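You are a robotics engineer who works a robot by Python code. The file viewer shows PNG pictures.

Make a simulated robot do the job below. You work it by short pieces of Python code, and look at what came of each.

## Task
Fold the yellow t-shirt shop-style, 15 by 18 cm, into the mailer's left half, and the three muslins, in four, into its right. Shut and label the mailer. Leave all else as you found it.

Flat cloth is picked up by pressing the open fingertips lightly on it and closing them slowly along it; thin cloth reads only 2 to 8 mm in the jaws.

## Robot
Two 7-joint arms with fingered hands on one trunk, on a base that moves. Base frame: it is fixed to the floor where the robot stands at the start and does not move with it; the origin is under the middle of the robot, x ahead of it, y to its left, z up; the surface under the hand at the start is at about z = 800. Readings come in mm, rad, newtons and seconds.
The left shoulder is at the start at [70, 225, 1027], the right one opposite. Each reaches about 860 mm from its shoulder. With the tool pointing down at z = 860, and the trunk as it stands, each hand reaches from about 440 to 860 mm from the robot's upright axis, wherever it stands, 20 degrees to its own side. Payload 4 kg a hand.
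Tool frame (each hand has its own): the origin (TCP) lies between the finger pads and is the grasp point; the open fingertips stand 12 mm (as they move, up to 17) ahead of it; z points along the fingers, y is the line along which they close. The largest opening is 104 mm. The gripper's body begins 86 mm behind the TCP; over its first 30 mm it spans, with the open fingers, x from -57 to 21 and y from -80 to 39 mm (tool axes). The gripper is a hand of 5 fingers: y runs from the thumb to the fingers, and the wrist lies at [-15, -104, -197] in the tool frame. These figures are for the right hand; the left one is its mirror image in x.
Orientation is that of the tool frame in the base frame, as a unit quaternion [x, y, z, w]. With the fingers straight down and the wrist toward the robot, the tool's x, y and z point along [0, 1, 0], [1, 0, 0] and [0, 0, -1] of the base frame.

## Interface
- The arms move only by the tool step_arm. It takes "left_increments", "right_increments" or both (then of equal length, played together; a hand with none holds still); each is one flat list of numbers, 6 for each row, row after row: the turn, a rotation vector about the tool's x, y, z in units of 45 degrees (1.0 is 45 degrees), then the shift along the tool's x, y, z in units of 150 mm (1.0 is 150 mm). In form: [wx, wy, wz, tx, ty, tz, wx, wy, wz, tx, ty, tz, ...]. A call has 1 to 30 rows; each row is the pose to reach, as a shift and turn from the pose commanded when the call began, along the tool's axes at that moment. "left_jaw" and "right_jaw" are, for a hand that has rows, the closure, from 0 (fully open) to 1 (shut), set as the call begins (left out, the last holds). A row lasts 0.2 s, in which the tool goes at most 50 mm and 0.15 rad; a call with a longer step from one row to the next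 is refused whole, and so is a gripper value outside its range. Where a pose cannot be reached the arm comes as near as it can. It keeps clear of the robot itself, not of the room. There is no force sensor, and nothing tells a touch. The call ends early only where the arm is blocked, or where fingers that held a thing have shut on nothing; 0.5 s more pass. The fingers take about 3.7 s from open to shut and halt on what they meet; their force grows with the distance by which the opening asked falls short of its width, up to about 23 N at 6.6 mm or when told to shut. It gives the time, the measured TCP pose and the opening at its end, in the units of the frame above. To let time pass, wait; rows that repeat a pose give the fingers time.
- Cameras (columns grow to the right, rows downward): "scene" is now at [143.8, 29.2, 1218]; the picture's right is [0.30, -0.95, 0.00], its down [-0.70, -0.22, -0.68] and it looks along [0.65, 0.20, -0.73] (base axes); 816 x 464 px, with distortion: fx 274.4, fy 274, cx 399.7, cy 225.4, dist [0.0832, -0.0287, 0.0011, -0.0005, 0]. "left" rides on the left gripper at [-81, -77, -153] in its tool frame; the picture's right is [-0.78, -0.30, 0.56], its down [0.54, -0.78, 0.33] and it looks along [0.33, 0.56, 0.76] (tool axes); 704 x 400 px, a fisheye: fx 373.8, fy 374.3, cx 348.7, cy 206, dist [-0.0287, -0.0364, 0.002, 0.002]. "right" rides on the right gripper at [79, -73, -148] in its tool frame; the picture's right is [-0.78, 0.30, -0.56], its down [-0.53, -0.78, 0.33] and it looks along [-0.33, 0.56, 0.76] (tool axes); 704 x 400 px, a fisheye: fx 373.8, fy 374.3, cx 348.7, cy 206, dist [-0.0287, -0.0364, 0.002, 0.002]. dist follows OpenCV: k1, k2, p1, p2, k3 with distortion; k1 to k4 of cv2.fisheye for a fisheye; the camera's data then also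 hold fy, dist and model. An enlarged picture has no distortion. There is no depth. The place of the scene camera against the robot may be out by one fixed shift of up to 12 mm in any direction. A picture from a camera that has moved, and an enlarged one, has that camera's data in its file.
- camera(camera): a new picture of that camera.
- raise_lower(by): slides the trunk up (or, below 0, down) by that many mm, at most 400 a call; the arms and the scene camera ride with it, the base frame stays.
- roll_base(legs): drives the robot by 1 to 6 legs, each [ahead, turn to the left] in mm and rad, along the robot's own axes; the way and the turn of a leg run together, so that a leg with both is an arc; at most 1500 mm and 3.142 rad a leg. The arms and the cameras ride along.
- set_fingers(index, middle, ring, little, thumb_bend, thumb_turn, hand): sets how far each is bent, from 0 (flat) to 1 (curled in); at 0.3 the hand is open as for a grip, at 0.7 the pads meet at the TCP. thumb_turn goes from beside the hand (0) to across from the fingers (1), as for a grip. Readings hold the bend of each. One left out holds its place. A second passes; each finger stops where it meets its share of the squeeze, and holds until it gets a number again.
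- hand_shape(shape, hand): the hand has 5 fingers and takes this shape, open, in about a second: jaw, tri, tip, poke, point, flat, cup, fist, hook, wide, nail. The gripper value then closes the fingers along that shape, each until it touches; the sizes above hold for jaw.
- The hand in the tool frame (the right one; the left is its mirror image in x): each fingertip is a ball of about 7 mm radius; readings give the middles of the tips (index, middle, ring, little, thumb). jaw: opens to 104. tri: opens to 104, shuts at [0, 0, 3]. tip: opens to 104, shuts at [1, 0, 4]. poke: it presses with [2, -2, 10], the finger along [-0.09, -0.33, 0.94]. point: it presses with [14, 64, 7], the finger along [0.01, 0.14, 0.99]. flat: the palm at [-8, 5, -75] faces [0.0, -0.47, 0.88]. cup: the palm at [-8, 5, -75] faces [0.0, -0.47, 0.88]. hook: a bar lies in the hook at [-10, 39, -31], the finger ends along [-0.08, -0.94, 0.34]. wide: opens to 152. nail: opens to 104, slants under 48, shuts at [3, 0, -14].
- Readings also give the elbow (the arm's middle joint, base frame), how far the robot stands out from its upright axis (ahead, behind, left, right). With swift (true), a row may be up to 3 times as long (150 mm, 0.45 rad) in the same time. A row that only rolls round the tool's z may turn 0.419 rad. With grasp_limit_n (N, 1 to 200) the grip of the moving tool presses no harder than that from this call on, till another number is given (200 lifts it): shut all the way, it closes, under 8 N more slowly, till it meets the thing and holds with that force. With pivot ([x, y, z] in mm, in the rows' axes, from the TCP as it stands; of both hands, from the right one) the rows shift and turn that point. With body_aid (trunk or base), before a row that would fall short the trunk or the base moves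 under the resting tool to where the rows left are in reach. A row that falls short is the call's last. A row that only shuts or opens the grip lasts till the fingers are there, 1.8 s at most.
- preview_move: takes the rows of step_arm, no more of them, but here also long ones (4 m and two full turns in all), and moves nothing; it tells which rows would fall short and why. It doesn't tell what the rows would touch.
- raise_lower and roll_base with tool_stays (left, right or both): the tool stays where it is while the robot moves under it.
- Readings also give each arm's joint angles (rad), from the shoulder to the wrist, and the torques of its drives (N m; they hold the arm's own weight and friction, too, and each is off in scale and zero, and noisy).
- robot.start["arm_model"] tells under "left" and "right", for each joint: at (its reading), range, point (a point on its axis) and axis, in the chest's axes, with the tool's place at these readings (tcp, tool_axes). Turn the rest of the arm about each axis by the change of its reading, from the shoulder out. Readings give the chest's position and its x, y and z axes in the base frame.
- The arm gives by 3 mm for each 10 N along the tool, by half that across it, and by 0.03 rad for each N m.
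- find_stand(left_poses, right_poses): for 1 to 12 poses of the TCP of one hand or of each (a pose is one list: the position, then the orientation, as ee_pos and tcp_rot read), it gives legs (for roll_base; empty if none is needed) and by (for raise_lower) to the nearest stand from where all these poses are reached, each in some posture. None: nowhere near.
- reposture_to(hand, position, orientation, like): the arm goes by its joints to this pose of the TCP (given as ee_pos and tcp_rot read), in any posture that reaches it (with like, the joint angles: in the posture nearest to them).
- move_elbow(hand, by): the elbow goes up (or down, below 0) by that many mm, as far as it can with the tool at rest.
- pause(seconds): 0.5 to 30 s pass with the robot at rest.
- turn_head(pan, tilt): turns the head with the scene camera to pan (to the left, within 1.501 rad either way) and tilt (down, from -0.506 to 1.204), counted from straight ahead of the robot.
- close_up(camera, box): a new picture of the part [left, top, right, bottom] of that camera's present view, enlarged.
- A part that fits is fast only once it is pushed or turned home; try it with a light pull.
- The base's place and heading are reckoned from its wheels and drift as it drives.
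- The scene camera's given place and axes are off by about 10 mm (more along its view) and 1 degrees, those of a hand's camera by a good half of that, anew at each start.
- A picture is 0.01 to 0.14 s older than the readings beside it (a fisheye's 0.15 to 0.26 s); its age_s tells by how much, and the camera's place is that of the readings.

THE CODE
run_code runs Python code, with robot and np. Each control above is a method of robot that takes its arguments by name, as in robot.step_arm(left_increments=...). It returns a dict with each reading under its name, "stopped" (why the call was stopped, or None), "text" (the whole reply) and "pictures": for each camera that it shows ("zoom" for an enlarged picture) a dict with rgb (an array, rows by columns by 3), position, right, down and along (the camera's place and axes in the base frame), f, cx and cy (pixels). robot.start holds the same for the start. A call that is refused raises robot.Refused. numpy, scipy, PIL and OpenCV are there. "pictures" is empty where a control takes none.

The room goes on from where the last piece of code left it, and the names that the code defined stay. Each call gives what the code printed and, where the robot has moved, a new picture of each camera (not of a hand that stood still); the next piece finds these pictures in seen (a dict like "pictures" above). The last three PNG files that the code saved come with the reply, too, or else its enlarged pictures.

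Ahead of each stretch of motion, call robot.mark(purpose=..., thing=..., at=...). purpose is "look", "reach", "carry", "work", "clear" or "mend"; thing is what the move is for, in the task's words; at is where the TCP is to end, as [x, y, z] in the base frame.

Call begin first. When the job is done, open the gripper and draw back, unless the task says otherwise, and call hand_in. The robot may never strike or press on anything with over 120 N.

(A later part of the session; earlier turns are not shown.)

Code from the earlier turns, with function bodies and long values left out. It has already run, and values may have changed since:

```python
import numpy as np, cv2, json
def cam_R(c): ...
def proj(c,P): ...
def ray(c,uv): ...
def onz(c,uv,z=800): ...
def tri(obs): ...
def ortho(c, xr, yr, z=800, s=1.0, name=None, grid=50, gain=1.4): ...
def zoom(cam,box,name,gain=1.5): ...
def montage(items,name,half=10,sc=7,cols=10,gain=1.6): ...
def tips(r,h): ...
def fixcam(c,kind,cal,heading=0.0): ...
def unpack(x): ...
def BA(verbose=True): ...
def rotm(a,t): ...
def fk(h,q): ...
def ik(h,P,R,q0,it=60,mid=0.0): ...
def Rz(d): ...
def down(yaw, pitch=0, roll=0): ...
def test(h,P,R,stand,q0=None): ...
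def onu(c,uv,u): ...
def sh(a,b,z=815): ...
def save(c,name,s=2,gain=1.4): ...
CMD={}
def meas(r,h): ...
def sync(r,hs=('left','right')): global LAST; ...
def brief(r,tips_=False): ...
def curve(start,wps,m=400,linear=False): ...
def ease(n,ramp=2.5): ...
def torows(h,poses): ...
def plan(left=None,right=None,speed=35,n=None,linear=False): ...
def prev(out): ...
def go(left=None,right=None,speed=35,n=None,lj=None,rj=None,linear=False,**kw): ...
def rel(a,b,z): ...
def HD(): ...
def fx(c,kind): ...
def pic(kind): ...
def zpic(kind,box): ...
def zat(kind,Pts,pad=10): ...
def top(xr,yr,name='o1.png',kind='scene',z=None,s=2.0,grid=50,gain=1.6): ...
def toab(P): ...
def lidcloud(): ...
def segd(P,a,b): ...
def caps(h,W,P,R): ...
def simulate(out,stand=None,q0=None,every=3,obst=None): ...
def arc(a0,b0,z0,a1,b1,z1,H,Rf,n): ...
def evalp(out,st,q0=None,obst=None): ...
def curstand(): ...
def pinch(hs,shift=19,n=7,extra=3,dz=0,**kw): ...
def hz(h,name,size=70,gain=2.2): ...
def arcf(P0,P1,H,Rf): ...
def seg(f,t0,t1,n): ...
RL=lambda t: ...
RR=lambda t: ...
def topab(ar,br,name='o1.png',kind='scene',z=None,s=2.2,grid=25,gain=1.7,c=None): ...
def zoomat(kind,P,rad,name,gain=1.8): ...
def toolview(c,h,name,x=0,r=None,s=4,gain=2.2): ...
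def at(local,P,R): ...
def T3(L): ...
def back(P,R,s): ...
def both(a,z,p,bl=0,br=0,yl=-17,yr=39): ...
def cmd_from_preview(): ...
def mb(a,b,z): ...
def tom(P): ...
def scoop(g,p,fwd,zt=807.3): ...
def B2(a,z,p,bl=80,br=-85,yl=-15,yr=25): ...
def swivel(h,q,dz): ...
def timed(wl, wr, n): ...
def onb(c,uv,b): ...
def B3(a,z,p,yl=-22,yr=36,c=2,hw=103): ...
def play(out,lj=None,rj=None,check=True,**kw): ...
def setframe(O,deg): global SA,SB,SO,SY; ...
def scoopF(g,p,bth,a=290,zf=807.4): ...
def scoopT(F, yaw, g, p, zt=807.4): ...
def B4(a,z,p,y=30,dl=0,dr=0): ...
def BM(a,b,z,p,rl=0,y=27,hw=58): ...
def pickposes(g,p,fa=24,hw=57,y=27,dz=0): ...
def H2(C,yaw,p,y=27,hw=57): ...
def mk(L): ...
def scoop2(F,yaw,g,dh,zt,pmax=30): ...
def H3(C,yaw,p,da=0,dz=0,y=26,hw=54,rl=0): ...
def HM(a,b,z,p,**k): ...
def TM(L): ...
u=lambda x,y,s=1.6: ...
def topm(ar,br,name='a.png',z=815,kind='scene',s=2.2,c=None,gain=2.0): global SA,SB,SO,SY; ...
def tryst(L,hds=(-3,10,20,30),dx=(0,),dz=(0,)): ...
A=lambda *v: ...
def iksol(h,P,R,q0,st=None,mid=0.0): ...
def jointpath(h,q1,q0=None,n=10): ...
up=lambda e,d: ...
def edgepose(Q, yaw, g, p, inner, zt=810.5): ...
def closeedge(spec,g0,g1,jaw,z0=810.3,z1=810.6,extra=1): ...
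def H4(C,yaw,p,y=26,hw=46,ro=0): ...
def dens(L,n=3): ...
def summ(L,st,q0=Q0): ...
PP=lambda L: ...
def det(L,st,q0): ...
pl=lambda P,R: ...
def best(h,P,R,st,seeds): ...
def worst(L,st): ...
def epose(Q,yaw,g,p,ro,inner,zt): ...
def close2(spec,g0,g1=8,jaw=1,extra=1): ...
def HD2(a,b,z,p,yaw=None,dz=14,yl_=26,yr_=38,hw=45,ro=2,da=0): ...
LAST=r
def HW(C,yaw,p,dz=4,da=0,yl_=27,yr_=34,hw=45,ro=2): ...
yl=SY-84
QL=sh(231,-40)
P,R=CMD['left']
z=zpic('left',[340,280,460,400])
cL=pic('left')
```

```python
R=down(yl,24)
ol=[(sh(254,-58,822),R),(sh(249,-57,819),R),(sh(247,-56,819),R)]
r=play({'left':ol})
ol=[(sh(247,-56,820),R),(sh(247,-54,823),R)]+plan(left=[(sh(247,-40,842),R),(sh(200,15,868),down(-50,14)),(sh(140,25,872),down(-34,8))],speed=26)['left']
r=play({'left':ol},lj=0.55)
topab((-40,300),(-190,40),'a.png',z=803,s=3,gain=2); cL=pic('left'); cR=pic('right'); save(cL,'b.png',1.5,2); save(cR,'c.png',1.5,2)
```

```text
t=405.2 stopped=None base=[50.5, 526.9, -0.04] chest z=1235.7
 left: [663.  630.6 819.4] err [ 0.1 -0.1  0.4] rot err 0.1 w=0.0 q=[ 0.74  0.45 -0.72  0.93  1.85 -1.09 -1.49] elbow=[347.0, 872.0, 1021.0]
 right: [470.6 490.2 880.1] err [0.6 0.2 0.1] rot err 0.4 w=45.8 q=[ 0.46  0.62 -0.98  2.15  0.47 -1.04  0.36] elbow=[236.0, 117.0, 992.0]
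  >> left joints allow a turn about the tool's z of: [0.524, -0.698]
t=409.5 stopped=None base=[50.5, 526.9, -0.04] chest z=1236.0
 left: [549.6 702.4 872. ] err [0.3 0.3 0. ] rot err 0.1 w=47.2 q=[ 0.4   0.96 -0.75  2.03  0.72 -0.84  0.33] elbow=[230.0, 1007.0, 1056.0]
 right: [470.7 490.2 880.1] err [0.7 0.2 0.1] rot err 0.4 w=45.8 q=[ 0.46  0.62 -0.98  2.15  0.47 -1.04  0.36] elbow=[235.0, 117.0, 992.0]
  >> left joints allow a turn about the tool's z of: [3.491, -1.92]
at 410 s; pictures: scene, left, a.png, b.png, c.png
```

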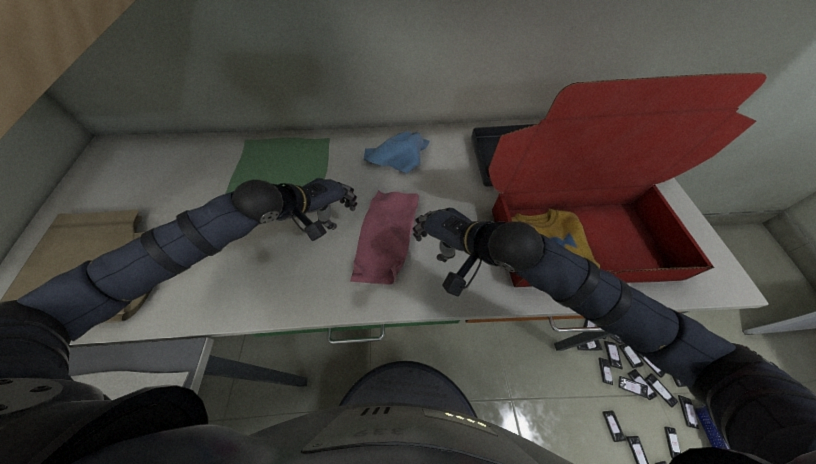

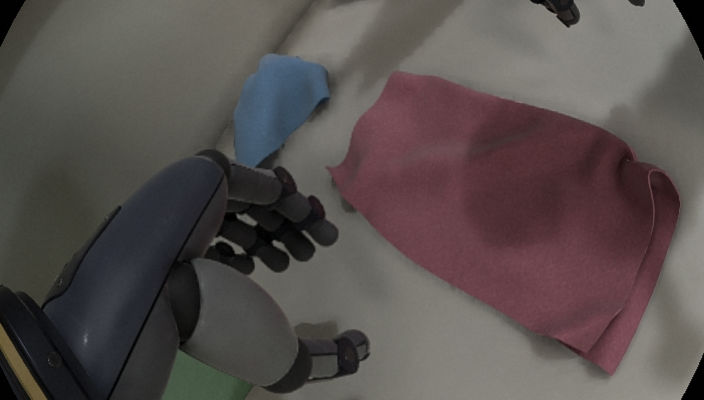

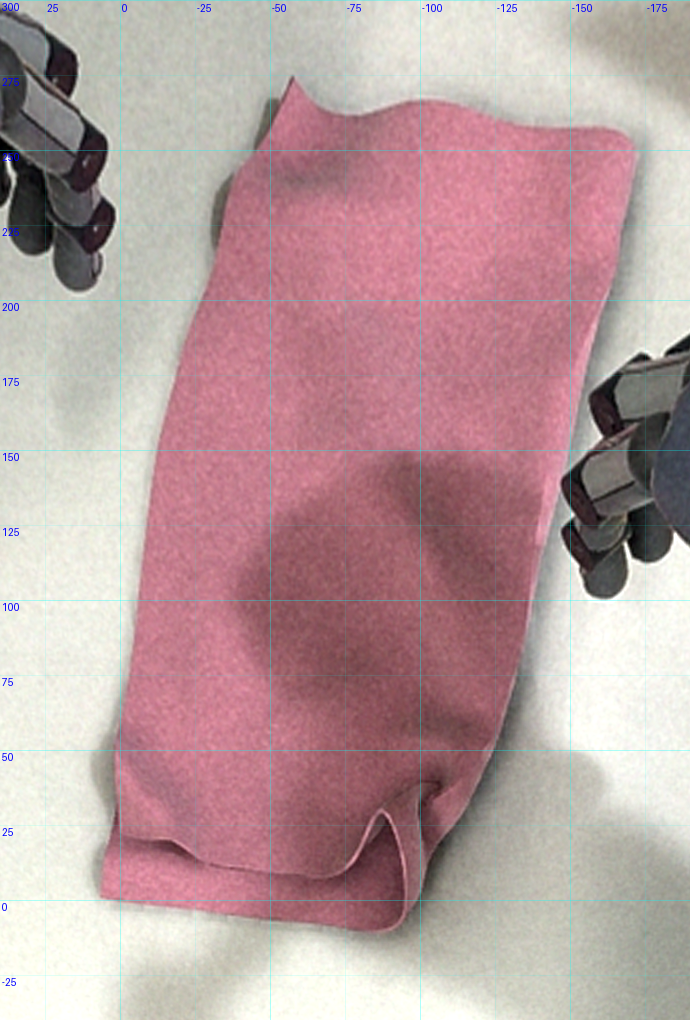

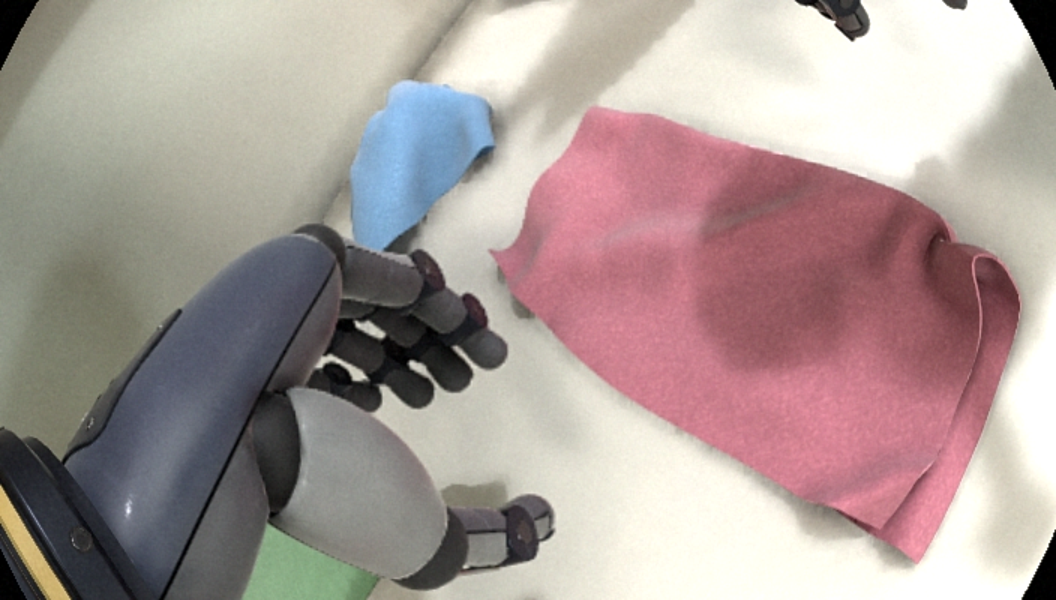

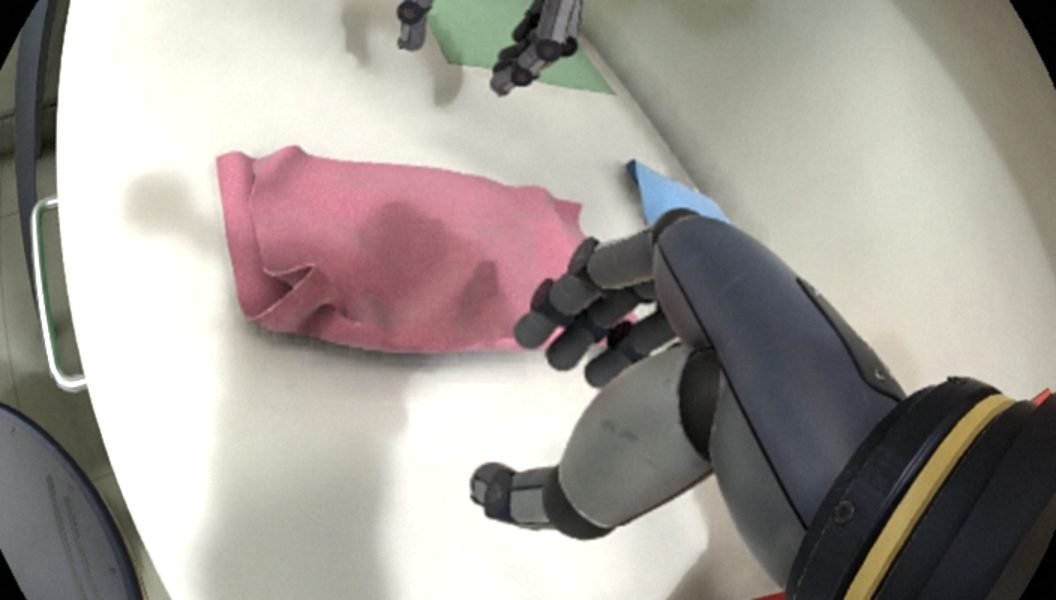

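```python
cS=zoomat('scene',sh(25,-20,805),45,'a.png',2.2); cR=zoomat('right',sh(25,-15,805),45,'b.png',2.2); cL=zoomat('left',sh(25,-15,805),45,'c.png',2.2)
```

```text
at 410 s; pictures: a.png, b.png, c.png
```

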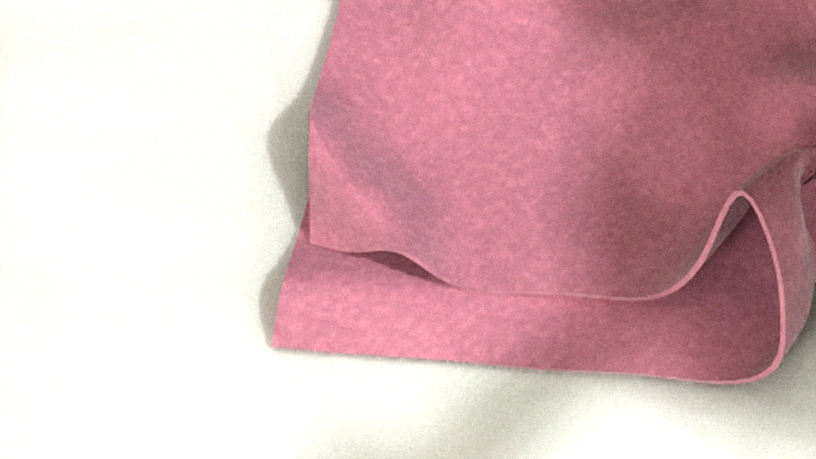

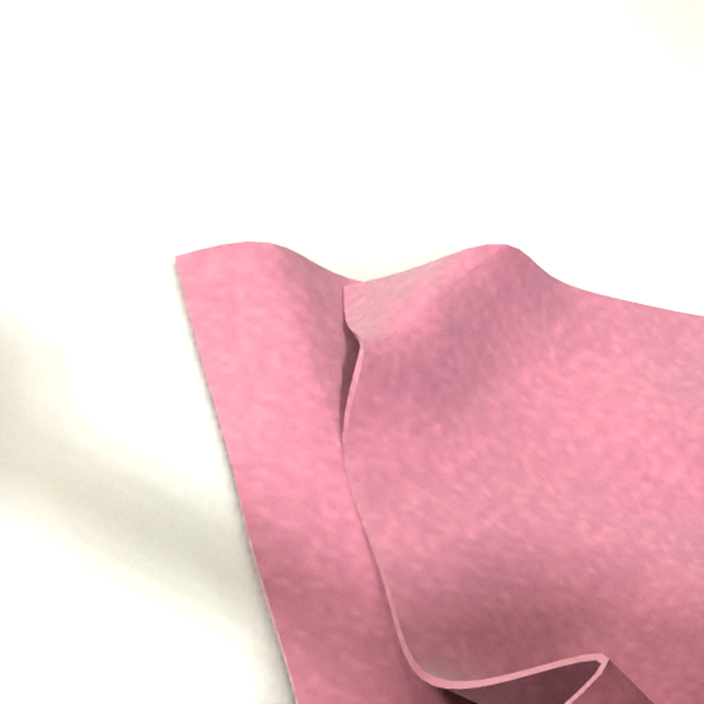

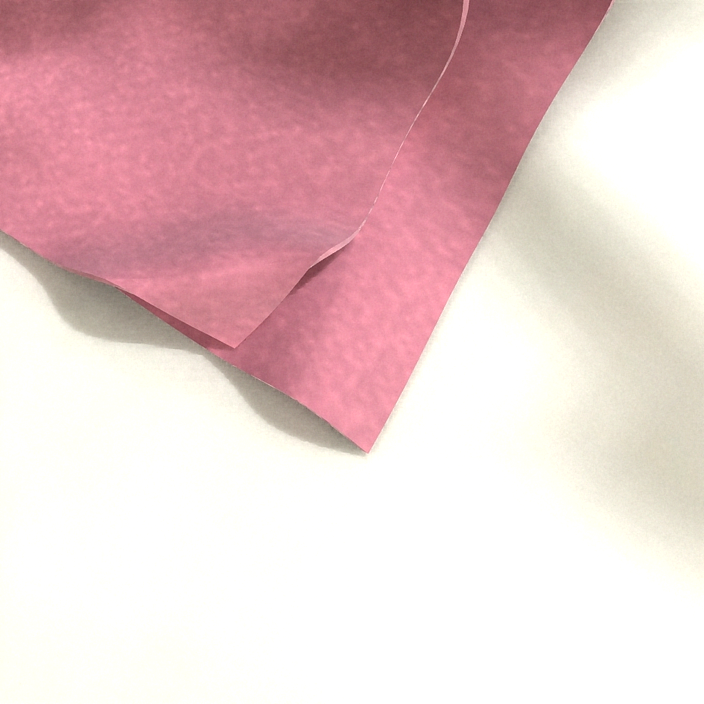

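```python
yl=SY-14; QT=sh(2,-14)
e0=epose(QT,yl,28,0.5,0,'T',812.4)
robot.mark(purpose='mend',thing='pink muslin',at=list(map(float,e0[0])))
out=plan(left=[up(e0,30),e0],speed=24); print(evalp({'left':out['left'],'right':[CMD['right']]*len(out['left'])},curstand())[:2])
r=play(out,lj=0.6,tips_=True)
hz('left','a.png',85); zoomat('right',e0[0],60,'b.png',2.2);
```

```text
({'left': [0, (0.2, 4), (137, 'upper-cab')], 'right': [0, (0.36, 4), (128, 'wrist-lid')]}, (56, 'cam-cam'))
t=411.7 stopped=None base=[50.5, 526.9, -0.04] chest z=1235.5
 left: [443.5 646.8 813.3] err [ 0.7 -0.1  0.9] rot err 0.2 w=40.9 q=[ 0.12  0.68 -0.83  2.23  0.03 -1.33  0.92] elbow=[181.0, 943.0, 973.0]
    tips [[-5.2, 26.9, 4.3], [11.3, 27.9, 3.8], [27.8, 27.4, 0.0], [43.4, 30.1, -12.0], [0.0, -29.1, 3.4]] bend [0.54, 0.54, 0.54, 0.54, 0.54, 1.0]
 right: [470.4 490.2 880.3] err [0.4 0.2 0.3] rot err 0.4 w=45.8 q=[ 0.46  0.62 -0.98  2.16  0.47 -1.04  0.36] elbow=[236.0, 117.0, 992.0]
    tips [[6.5, 31.6, 4.2], [-11.4, 31.1, 4.7], [-27.9, 31.1, 1.3], [-43.6, 32.9, -12.6], [-0.3, -32.1, 3.6]] bend [0.51, 0.52, 0.52, 0.52, 0.53, 1.0]
  >> left joints allow a turn about the tool's z of: [4.538, -1.396]
at 412 s; pictures: scene, left, a.png, b.png
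```

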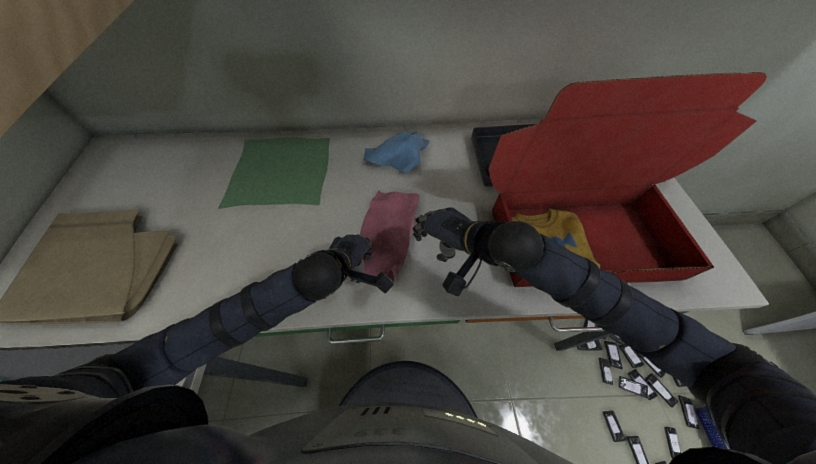

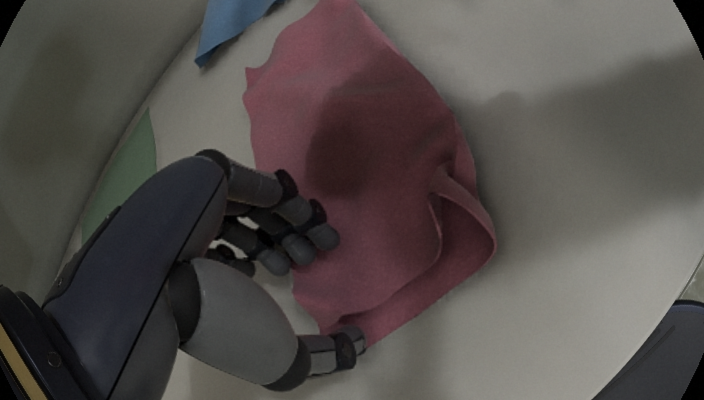

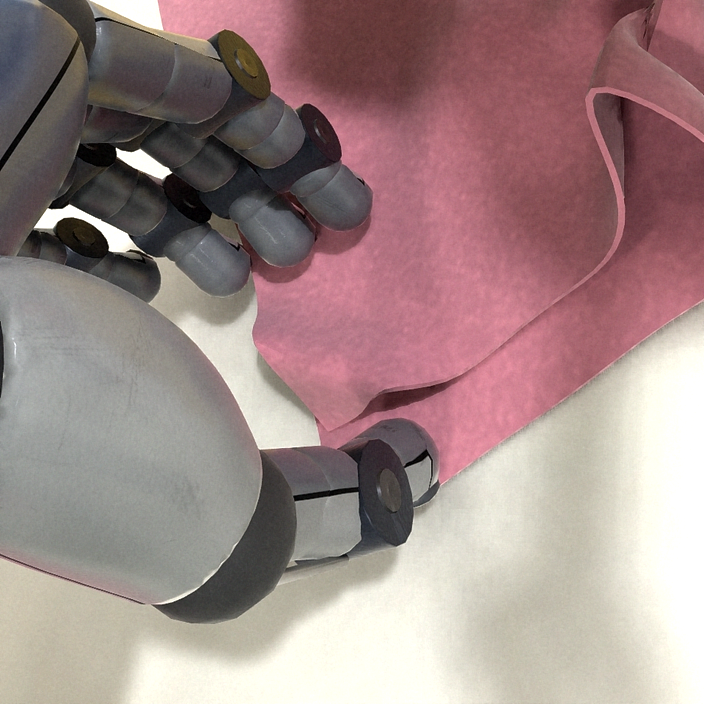

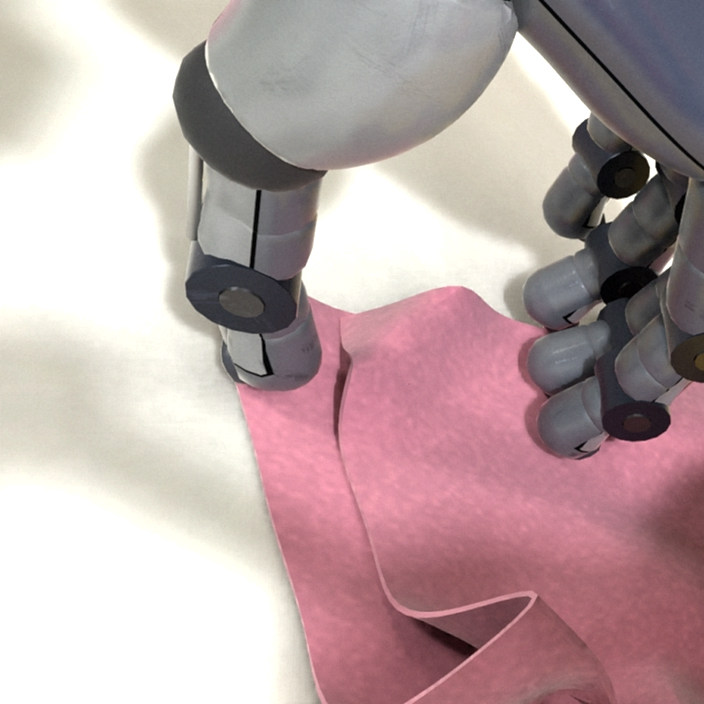

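```python
L=[epose(QT,yl,28-8.5*t,0.5,0,'T',812.2) for t in (.3,.62,.94,1)]
r=play({'left':L},lj=0.77,tips_=True)
zoomat('right',e0[0],60,'a.png',2.2)
P,R=CMD['left']
r=go(left=[(P+[0,0,22],R),(P+[40,20,48],down(-25,6)),(sh(135,15,868),down(-30,6))],speed=24,tips_=True)
topab((-40,300),(-190,40),'b.png',z=803,s=3,gain=2); cL=pic('left'); save(cL,'c.png',1.5,2)
```

```text
t=412.9 stopped=None base=[50.5, 526.9, -0.04] chest z=1235.4
 left: [434.9 648.1 812.1] err [ 0.5 -0.1 -0.1] rot err 0.2 w=17.8 q=[ 0.1   0.69 -0.83  2.25  0.02 -1.33  0.93] elbow=[175.0, 946.0, 974.0]
    tips [[-6.0, 12.2, 1.3], [10.8, 13.8, 2.2], [27.9, 13.3, -0.1], [42.7, 16.0, -11.4], [-1.2, -3.6, -1.0]] bend [0.69, 0.66, 0.65, 0.65, 0.65, 1.0]
 right: [470.6 490.2 880.1] err [0.6 0.2 0.1] rot err 0.4 w=45.8 q=[ 0.46  0.62 -0.98  2.16  0.48 -1.04  0.36] elbow=[236.0, 117.0, 991.0]
    tips [[6.5, 31.6, 4.2], [-11.4, 31.1, 4.7], [-27.9, 31.1, 1.3], [-43.6, 32.9, -12.6], [-0.3, -32.1, 3.6]] bend [0.51, 0.52, 0.52, 0.52, 0.53, 1.0]
  >> left joints allow a turn about the tool's z of: [4.712, -1.396]
t=415.8 stopped=None base=[50.5, 526.9, -0.04] chest z=1235.1
 left: [545.6 692.5 868.5] err [0.4 0.8 0.5] rot err 0.3 w=24.8 q=[ 0.42  0.91 -0.78  2.05  0.62 -0.95  0.46] elbow=[237.0, 997.0, 1046.0]
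    tips [[-6.2, 19.6, 3.5], [11.2, 19.2, 2.8], [27.8, 20.3, -0.4], [42.1, 20.7, -12.3], [-0.2, -19.8, 3.0]] bend [0.61, 0.61, 0.61, 0.61, 0.6, 1.0]
 right: [470.6 490.2 880.1] err [0.6 0.2 0.1] rot err 0.4 w=45.8 q=[ 0.46  0.62 -0.98  2.16  0.48 -1.04  0.37] elbow=[236.0, 117.0, 991.0]
    tips [[6.5, 31.6, 4.2], [-11.4, 31.1, 4.7], [-27.9, 31.1, 1.3], [-43.6, 32.9, -12.6], [-0.3, -32.1, 3.6]] bend [0.51, 0.52, 0.52, 0.52, 0.53, 1.0]
  >> left joints allow a turn about the tool's z of: [3.665, -1.92]
at 416 s; pictures: scene, left, a.png, b.png, c.png
```

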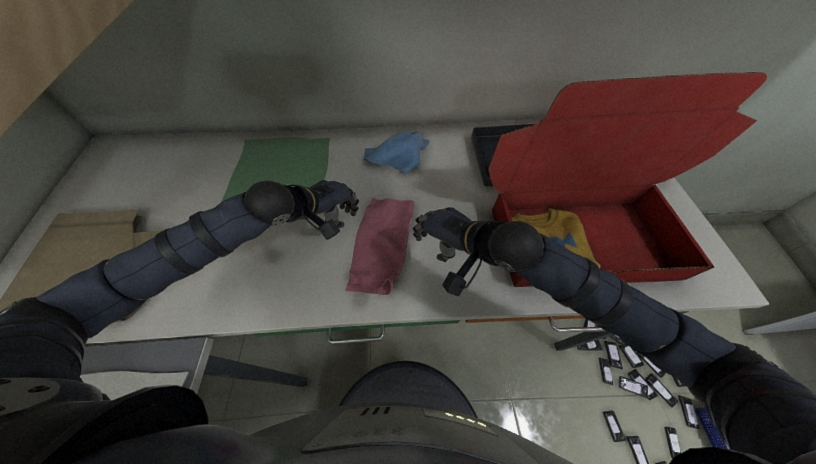

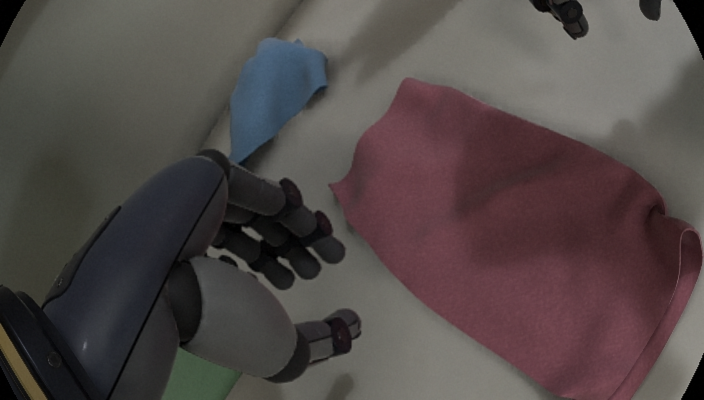

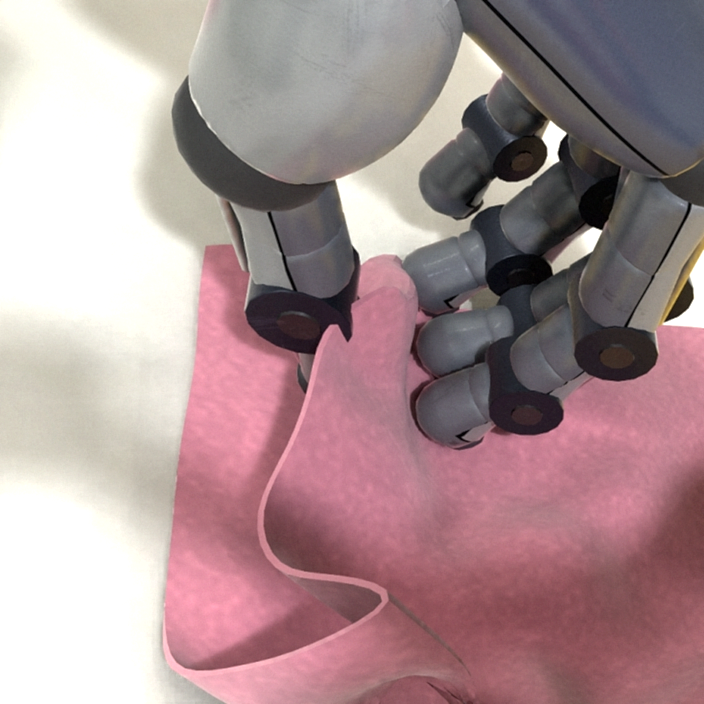

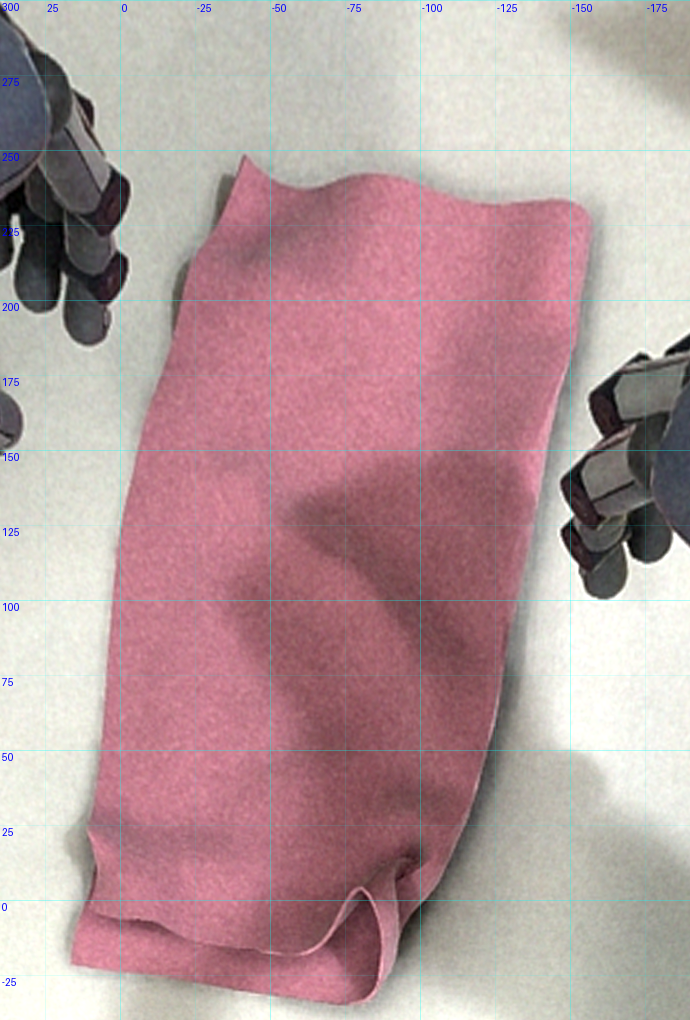

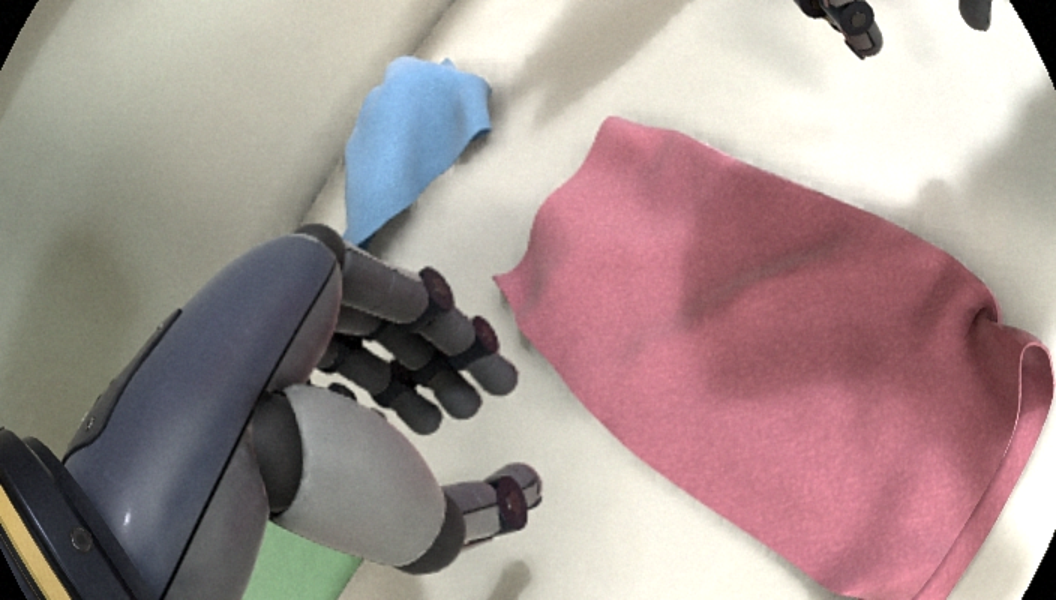

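```python
O=sh(110,-66,0); setframe(O,-5); print(O)
def midposes(g,z,bl=41,br=-45,y=12,ro=16,dh=2.5,al=0,ar=0):
    p=np.degrees(np.arcsin(dh/(2*g)))
    o=[]
    for s,b,a in ((1,bl,al),(-1,br,ar)):
        R=down(SY-s*y,p,-s*ro); P,_=at([0,0,3.6],sh(a,b),R); P[2]=z; o.append((P,R))
    return o
m=midposes(30.5,845)
out=plan(left=[m[0]],right=[up(m[1],20),m[1]],speed=24)
print(evalp(out,curstand())[:2]); print(prev(out))
topab((-160,160),(-110,110),'a.png',z=803,s=3,gain=2);
```

```text
[527.334 608.838   0.   ]
({'left': [0, (0.46, 4), (136, 'upper-cab')], 'right': [0, (0.37, 4), (103, 'fore-lid')]}, (2, 'cam-cam'))
every row is in reach
left fingertips at the last pose, as now bent (base frame): [[547.0, 639.0, 844.0], [552.0, 655.0, 840.0], [558.0, 671.0, 838.0], [564.0, 688.0, 846.0], [512.0, 656.0, 841.0]]
right fingertips at the last pose, as now bent (base frame): [[554.0, 574.0, 844.0], [556.0, 558.0, 839.0], [558.0, 541.0, 838.0], [562.0, 523.0, 847.0], [493.0, 560.0, 841.0]]
at 416 s; pictures: scene, a.png
```

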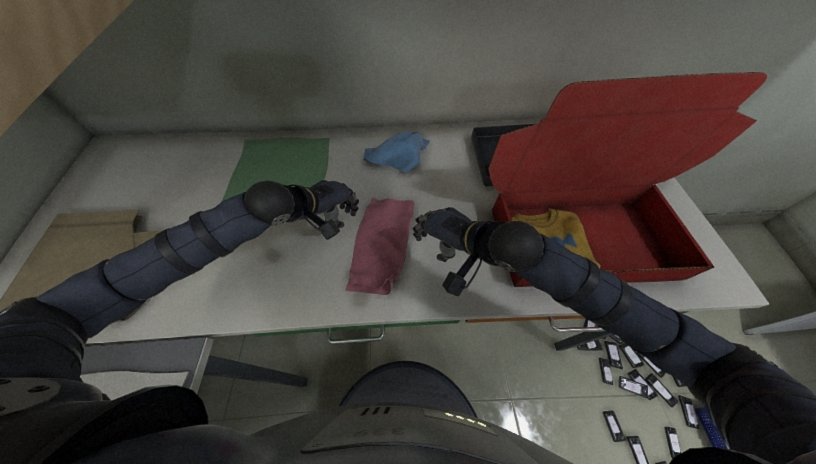

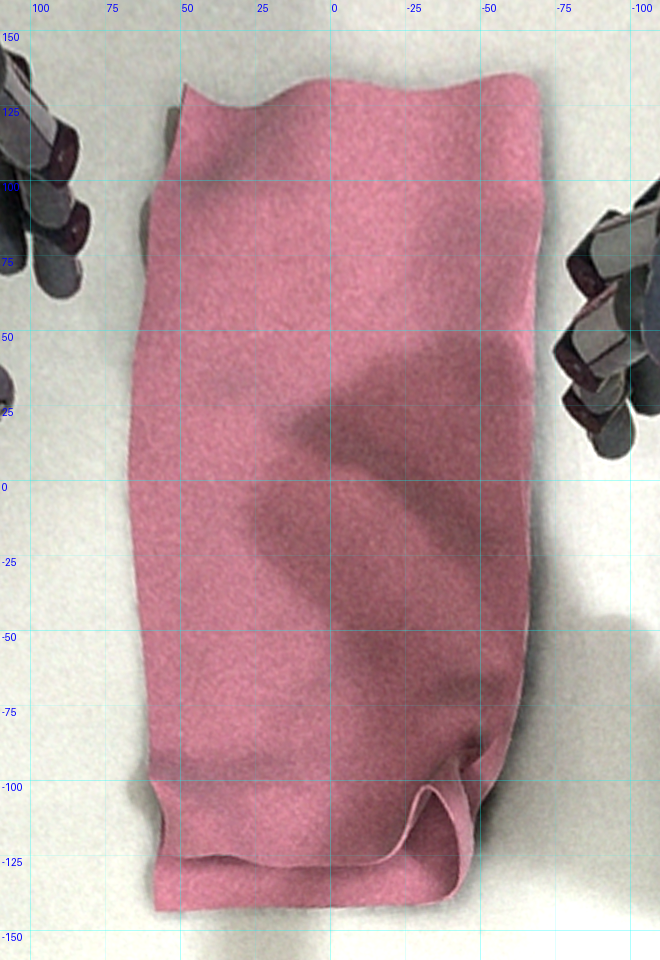

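```python
import inspect
c=pic('scene'); save(c,'s.png',1.5)
```

```text
at 416 s; pictures: s.png
```

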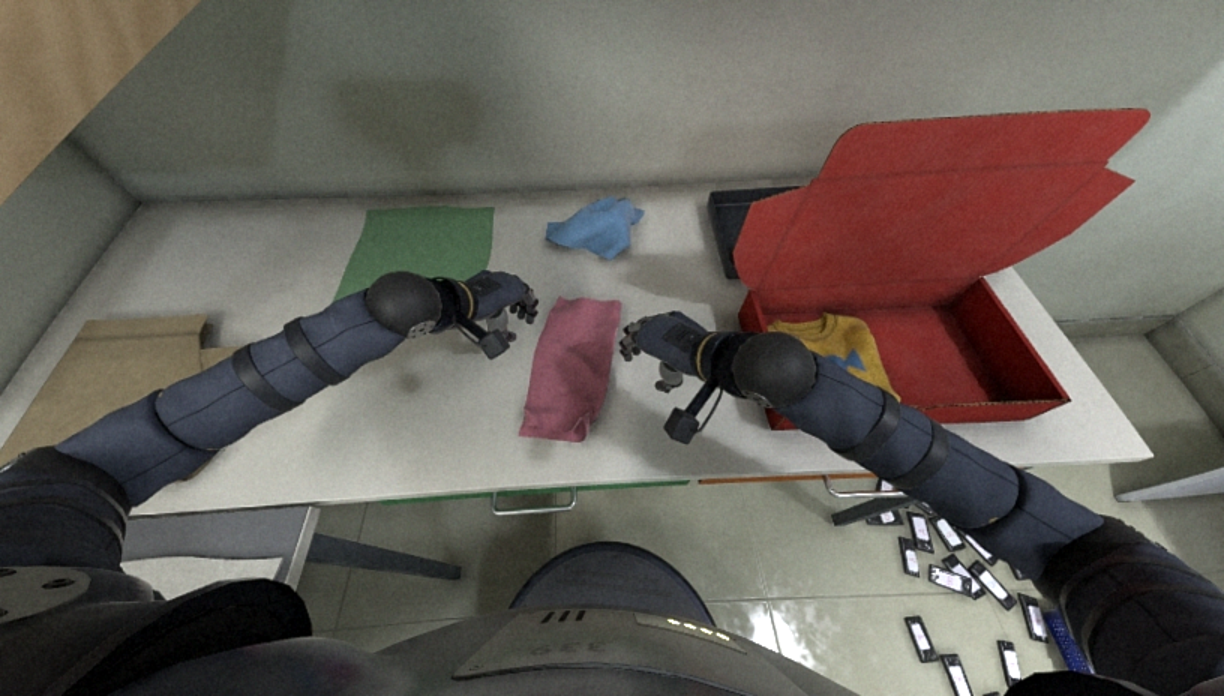

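```python
c=topab((-180,180),(-120,120),'o1.png',s=2.4)
for y,ro in ((12,16),(15,18),(15,20),(18,20)):
    L=midposes(30.5,815,y=y,ro=ro,al=-3,ar=-3)
    out=plan(left=[up(L[0],30),L[0]],right=[up(L[1],30),L[1]])
    print(y,ro,evalp(out,curstand())[:2])
print(LAST['text'])
```

```text
12 16 ({'left': [0, (0.45, 4), (136, 'upper-cab')], 'right': [0, (0.37, 4), (99, 'fore-lid')]}, (2, 'cam-cam'))
15 18 ({'left': [0, (0.46, 4), (136, 'upper-cab')], 'right': [0, (0.37, 4), (93, 'fore-lid')]}, (23, 'cam-cam'))
15 20 ({'left': [0, (0.46, 4), (136, 'upper-cab')], 'right': [0, (0.37, 4), (91, 'fore-lid')]}, (35, 'cam-cam'))
18 20 ({'left': [0, (0.46, 4), (136, 'upper-cab')], 'right': [0, (0.37, 4), (86, 'fore-lid')]}, (44, 'cam-cam'))
time_s: 415.8
left_ee_pos: [545.6, 692.5, 868.5]
left_tcp_rot: [0.864, 0.5, 0.026, 0.043]
left_width: 24.8
left_shape: jaw
left_bend: [0.61, 0.61, 0.61, 0.61, 0.6, 1.0]
left_fingertips: [[-6.2, 19.6, 3.5], [11.2, 19.2, 2.8], [27.8, 20.3, -0.4], [42.1, 20.7, -12.3], [-0.2, -19.8, 3.0]]
left_joint angles: [0.415, 0.909, -0.777, 2.053, 0.623, -0.948, 0.456]
left_joint torques: [8.54, 8.06, 7.11, 3.61, -0.28, 0.79, 0.13]
left_elbow: [237.0, 997.0, 1046.0]
right_ee_pos: [470.6, 490.2, 880.1]
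right_tcp_rot: [0.382, 0.92, 0.082, 0.036]
right_width: 45.8
right_shape: jaw
right_bend: [0.51, 0.52, 0.52, 0.52, 0.53, 1.0]
right_fingertips: [[6.5, 31.6, 4.2], [-11.4, 31.1, 4.7], [-27.9, 31.1, 1.3], [-43.6, 32.9, -12.6], [-0.3, -32.1, 3.6]]
right_joint angles: [0.464, 0.618, -0.977, 2.157, 0.475, -1.045, 0.367]
right_joint torques: [11.24, 2.06, 4.59, 5.39, -0.07, 0.92, 0.11]
right_elbow: [236.0, 117.0, 991.0]
left joints allow a turn about the tool's z of: [3.665, -1.92]
trunk travel left (down, up): [-730.0, 210.0]
robot x, y, heading: [50.5, 526.9, -0.04]
stands out: [550.0, 270.0, 560.0, 480.0]
chest position: [48.1, 527.7, 1235.1]
chest axes: [[0.9991, -0.0417, -0.0001], [0.0417, 0.9991, -0.0001], [0.0001, 0.0, 1.0]]
head pan, tilt: [0.099, 1.0]
at 416 s; pictures: o1.png
```

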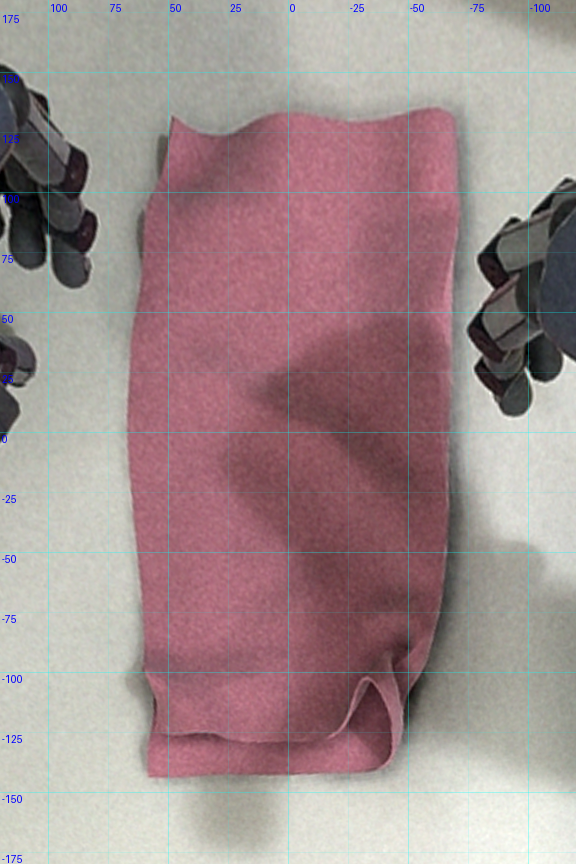

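```python
MP=lambda g,z: midposes(g,z,y=14,ro=16,al=-3,ar=-3)
L=MP(30.5,830)
robot.mark(purpose='reach',thing='pink muslin',at=[float(v) for v in MP(30.5,815)[0][0]])
out=plan(left=[up(L[0],22),L[0]],right=[up(L[1],25),L[1]],speed=28)
print(evalp(out,curstand())[:2])
play(out,lj=0.55,rj=0.55,tips_=True)
hz('left','l.png',300) if False else None
c=topab((-180,180),(-140,140),'o1.png',s=2.2)
```

```text
({'left': [0, (0.46, 4), (136, 'upper-cab')], 'right': [0, (0.37, 4), (99, 'fore-lid')]}, (8, 'cam-cam'))
t=418.5 stopped=None base=[50.5, 526.9, -0.04] chest z=1235.6
 left: [528.1 651.5 829.9] err [-0.   0.6 -0.1] rot err 0.2 w=45.8 q=[ 0.31  0.8  -0.74  1.97  0.64 -0.9   0.64] elbow=[225.0, 972.0, 1012.0]
    tips [[-6.0, 29.9, 3.5], [11.2, 31.6, 3.2], [28.0, 31.1, 0.5], [43.3, 32.7, -12.0], [0.2, -30.6, 2.3]] bend [0.52, 0.52, 0.52, 0.52, 0.53, 1.0]
 right: [520.9 563.3 829.7] err [ 0.5  0.  -0.3] rot err 0.0 w=45.8 q=[ 0.37  0.21 -0.9   1.82  0.12 -1.21  0.88] elbow=[236.0, 240.0, 936.0]
    tips [[6.5, 31.6, 4.2], [-11.4, 31.1, 4.7], [-27.9, 31.1, 1.3], [-43.6, 32.9, -12.6], [-0.3, -32.1, 3.6]] bend [0.51, 0.52, 0.52, 0.52, 0.53, 1.0]
  >> left joints allow a turn about the tool's z of: [3.491, -1.396] | right joints allow a turn about the tool's z of: [0.698, -3.84]
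at 418 s; pictures: scene, right, left, o1.png
```

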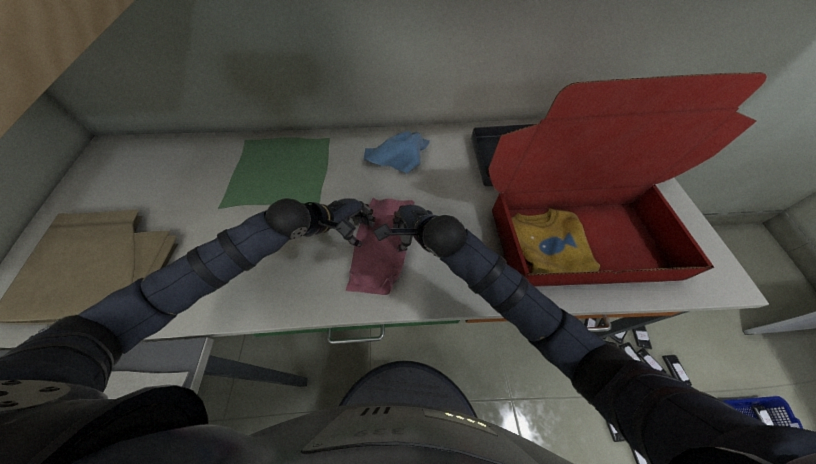

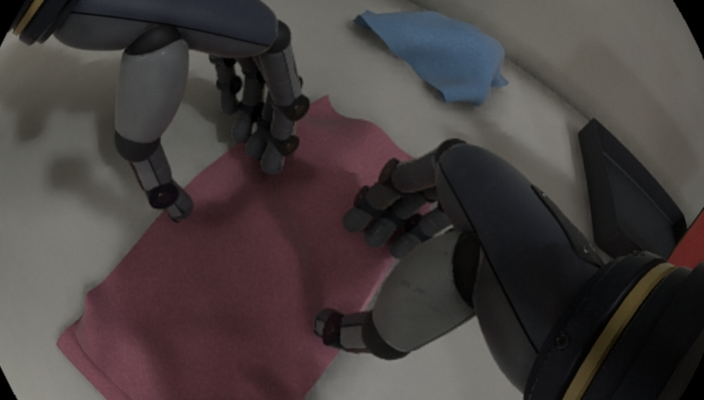

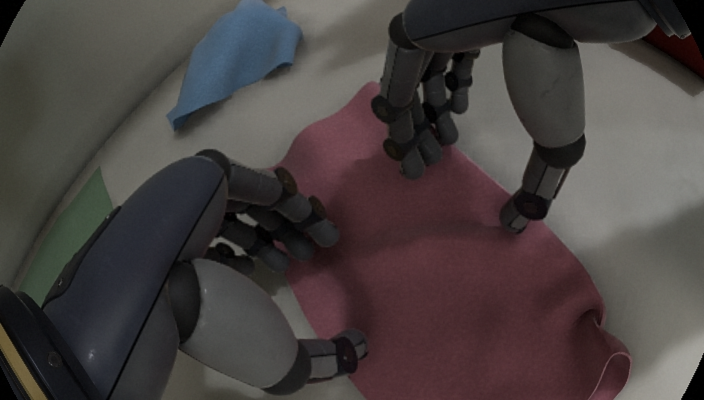

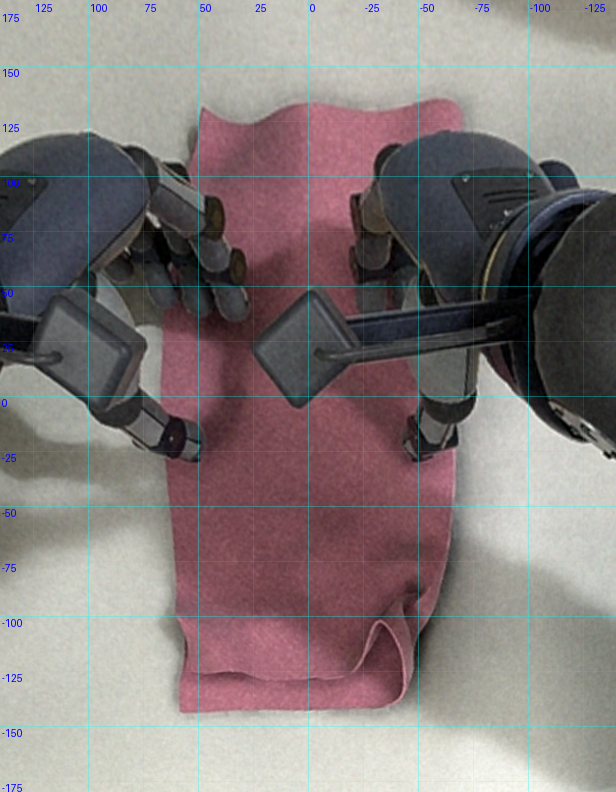

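```python
MP=lambda g,z: midposes(g,z,bl=38,br=-44,y=14,ro=16,al=-3,ar=-3)
L=MP(30.5,815)
go(left=[L[0]],right=[L[1]],n=4,tips_=True)
def tipw(r=None):
    r=r or LAST
    for h in ('left','right'):
        P,R=meas(r,h); print(h,[(P+R@np.array(t)).round(1).tolist() for t in r[h+'_fingertips']])
tipw()
hz('left','l.png',90); hz('right','r.png',90)
```

```text
t=419.7 stopped=None base=[50.5, 526.9, -0.04] chest z=1235.7
 left: [528.2 648.  816. ] err [0.4 0.1 1. ] rot err 0.3 w=45.8 q=[ 0.3   0.77 -0.75  1.93  0.62 -0.87  0.63] elbow=[223.0, 967.0, 1005.0]
    tips [[-6.0, 29.9, 3.5], [11.2, 31.6, 3.2], [29.0, 31.2, -0.1], [43.3, 32.7, -12.0], [0.2, -30.6, 2.3]] bend [0.52, 0.52, 0.52, 0.52, 0.53, 1.0]
 right: [521.4 564.8 815.9] err [0.9 0.5 0.9] rot err 0.2 w=45.8 q=[ 0.36  0.21 -0.9   1.79  0.11 -1.16  0.88] elbow=[231.0, 241.0, 934.0]
    tips [[6.5, 31.6, 4.2], [-11.4, 31.1, 4.7], [-27.9, 31.1, 1.3], [-43.6, 32.9, -12.6], [-0.3, -32.1, 3.6]] bend [0.51, 0.52, 0.52, 0.52, 0.53, 1.0]
  >> left joints allow a turn about the tool's z of: [3.491, -1.571] | right joints allow a turn about the tool's z of: [0.698, -3.665]
left [[554.3, 631.9, 815.6], [561.5, 647.0, 811.3], [567.1, 664.2, 809.6], [573.7, 679.9, 817.2], [499.2, 657.5, 812.4]]
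right [[551.5, 577.1, 815.0], [553.9, 560.2, 809.6], [556.6, 543.6, 808.3], [561.0, 525.1, 817.4], [489.8, 560.5, 811.0]]
at 420 s; pictures: scene, right, left, l.png, r.png
```

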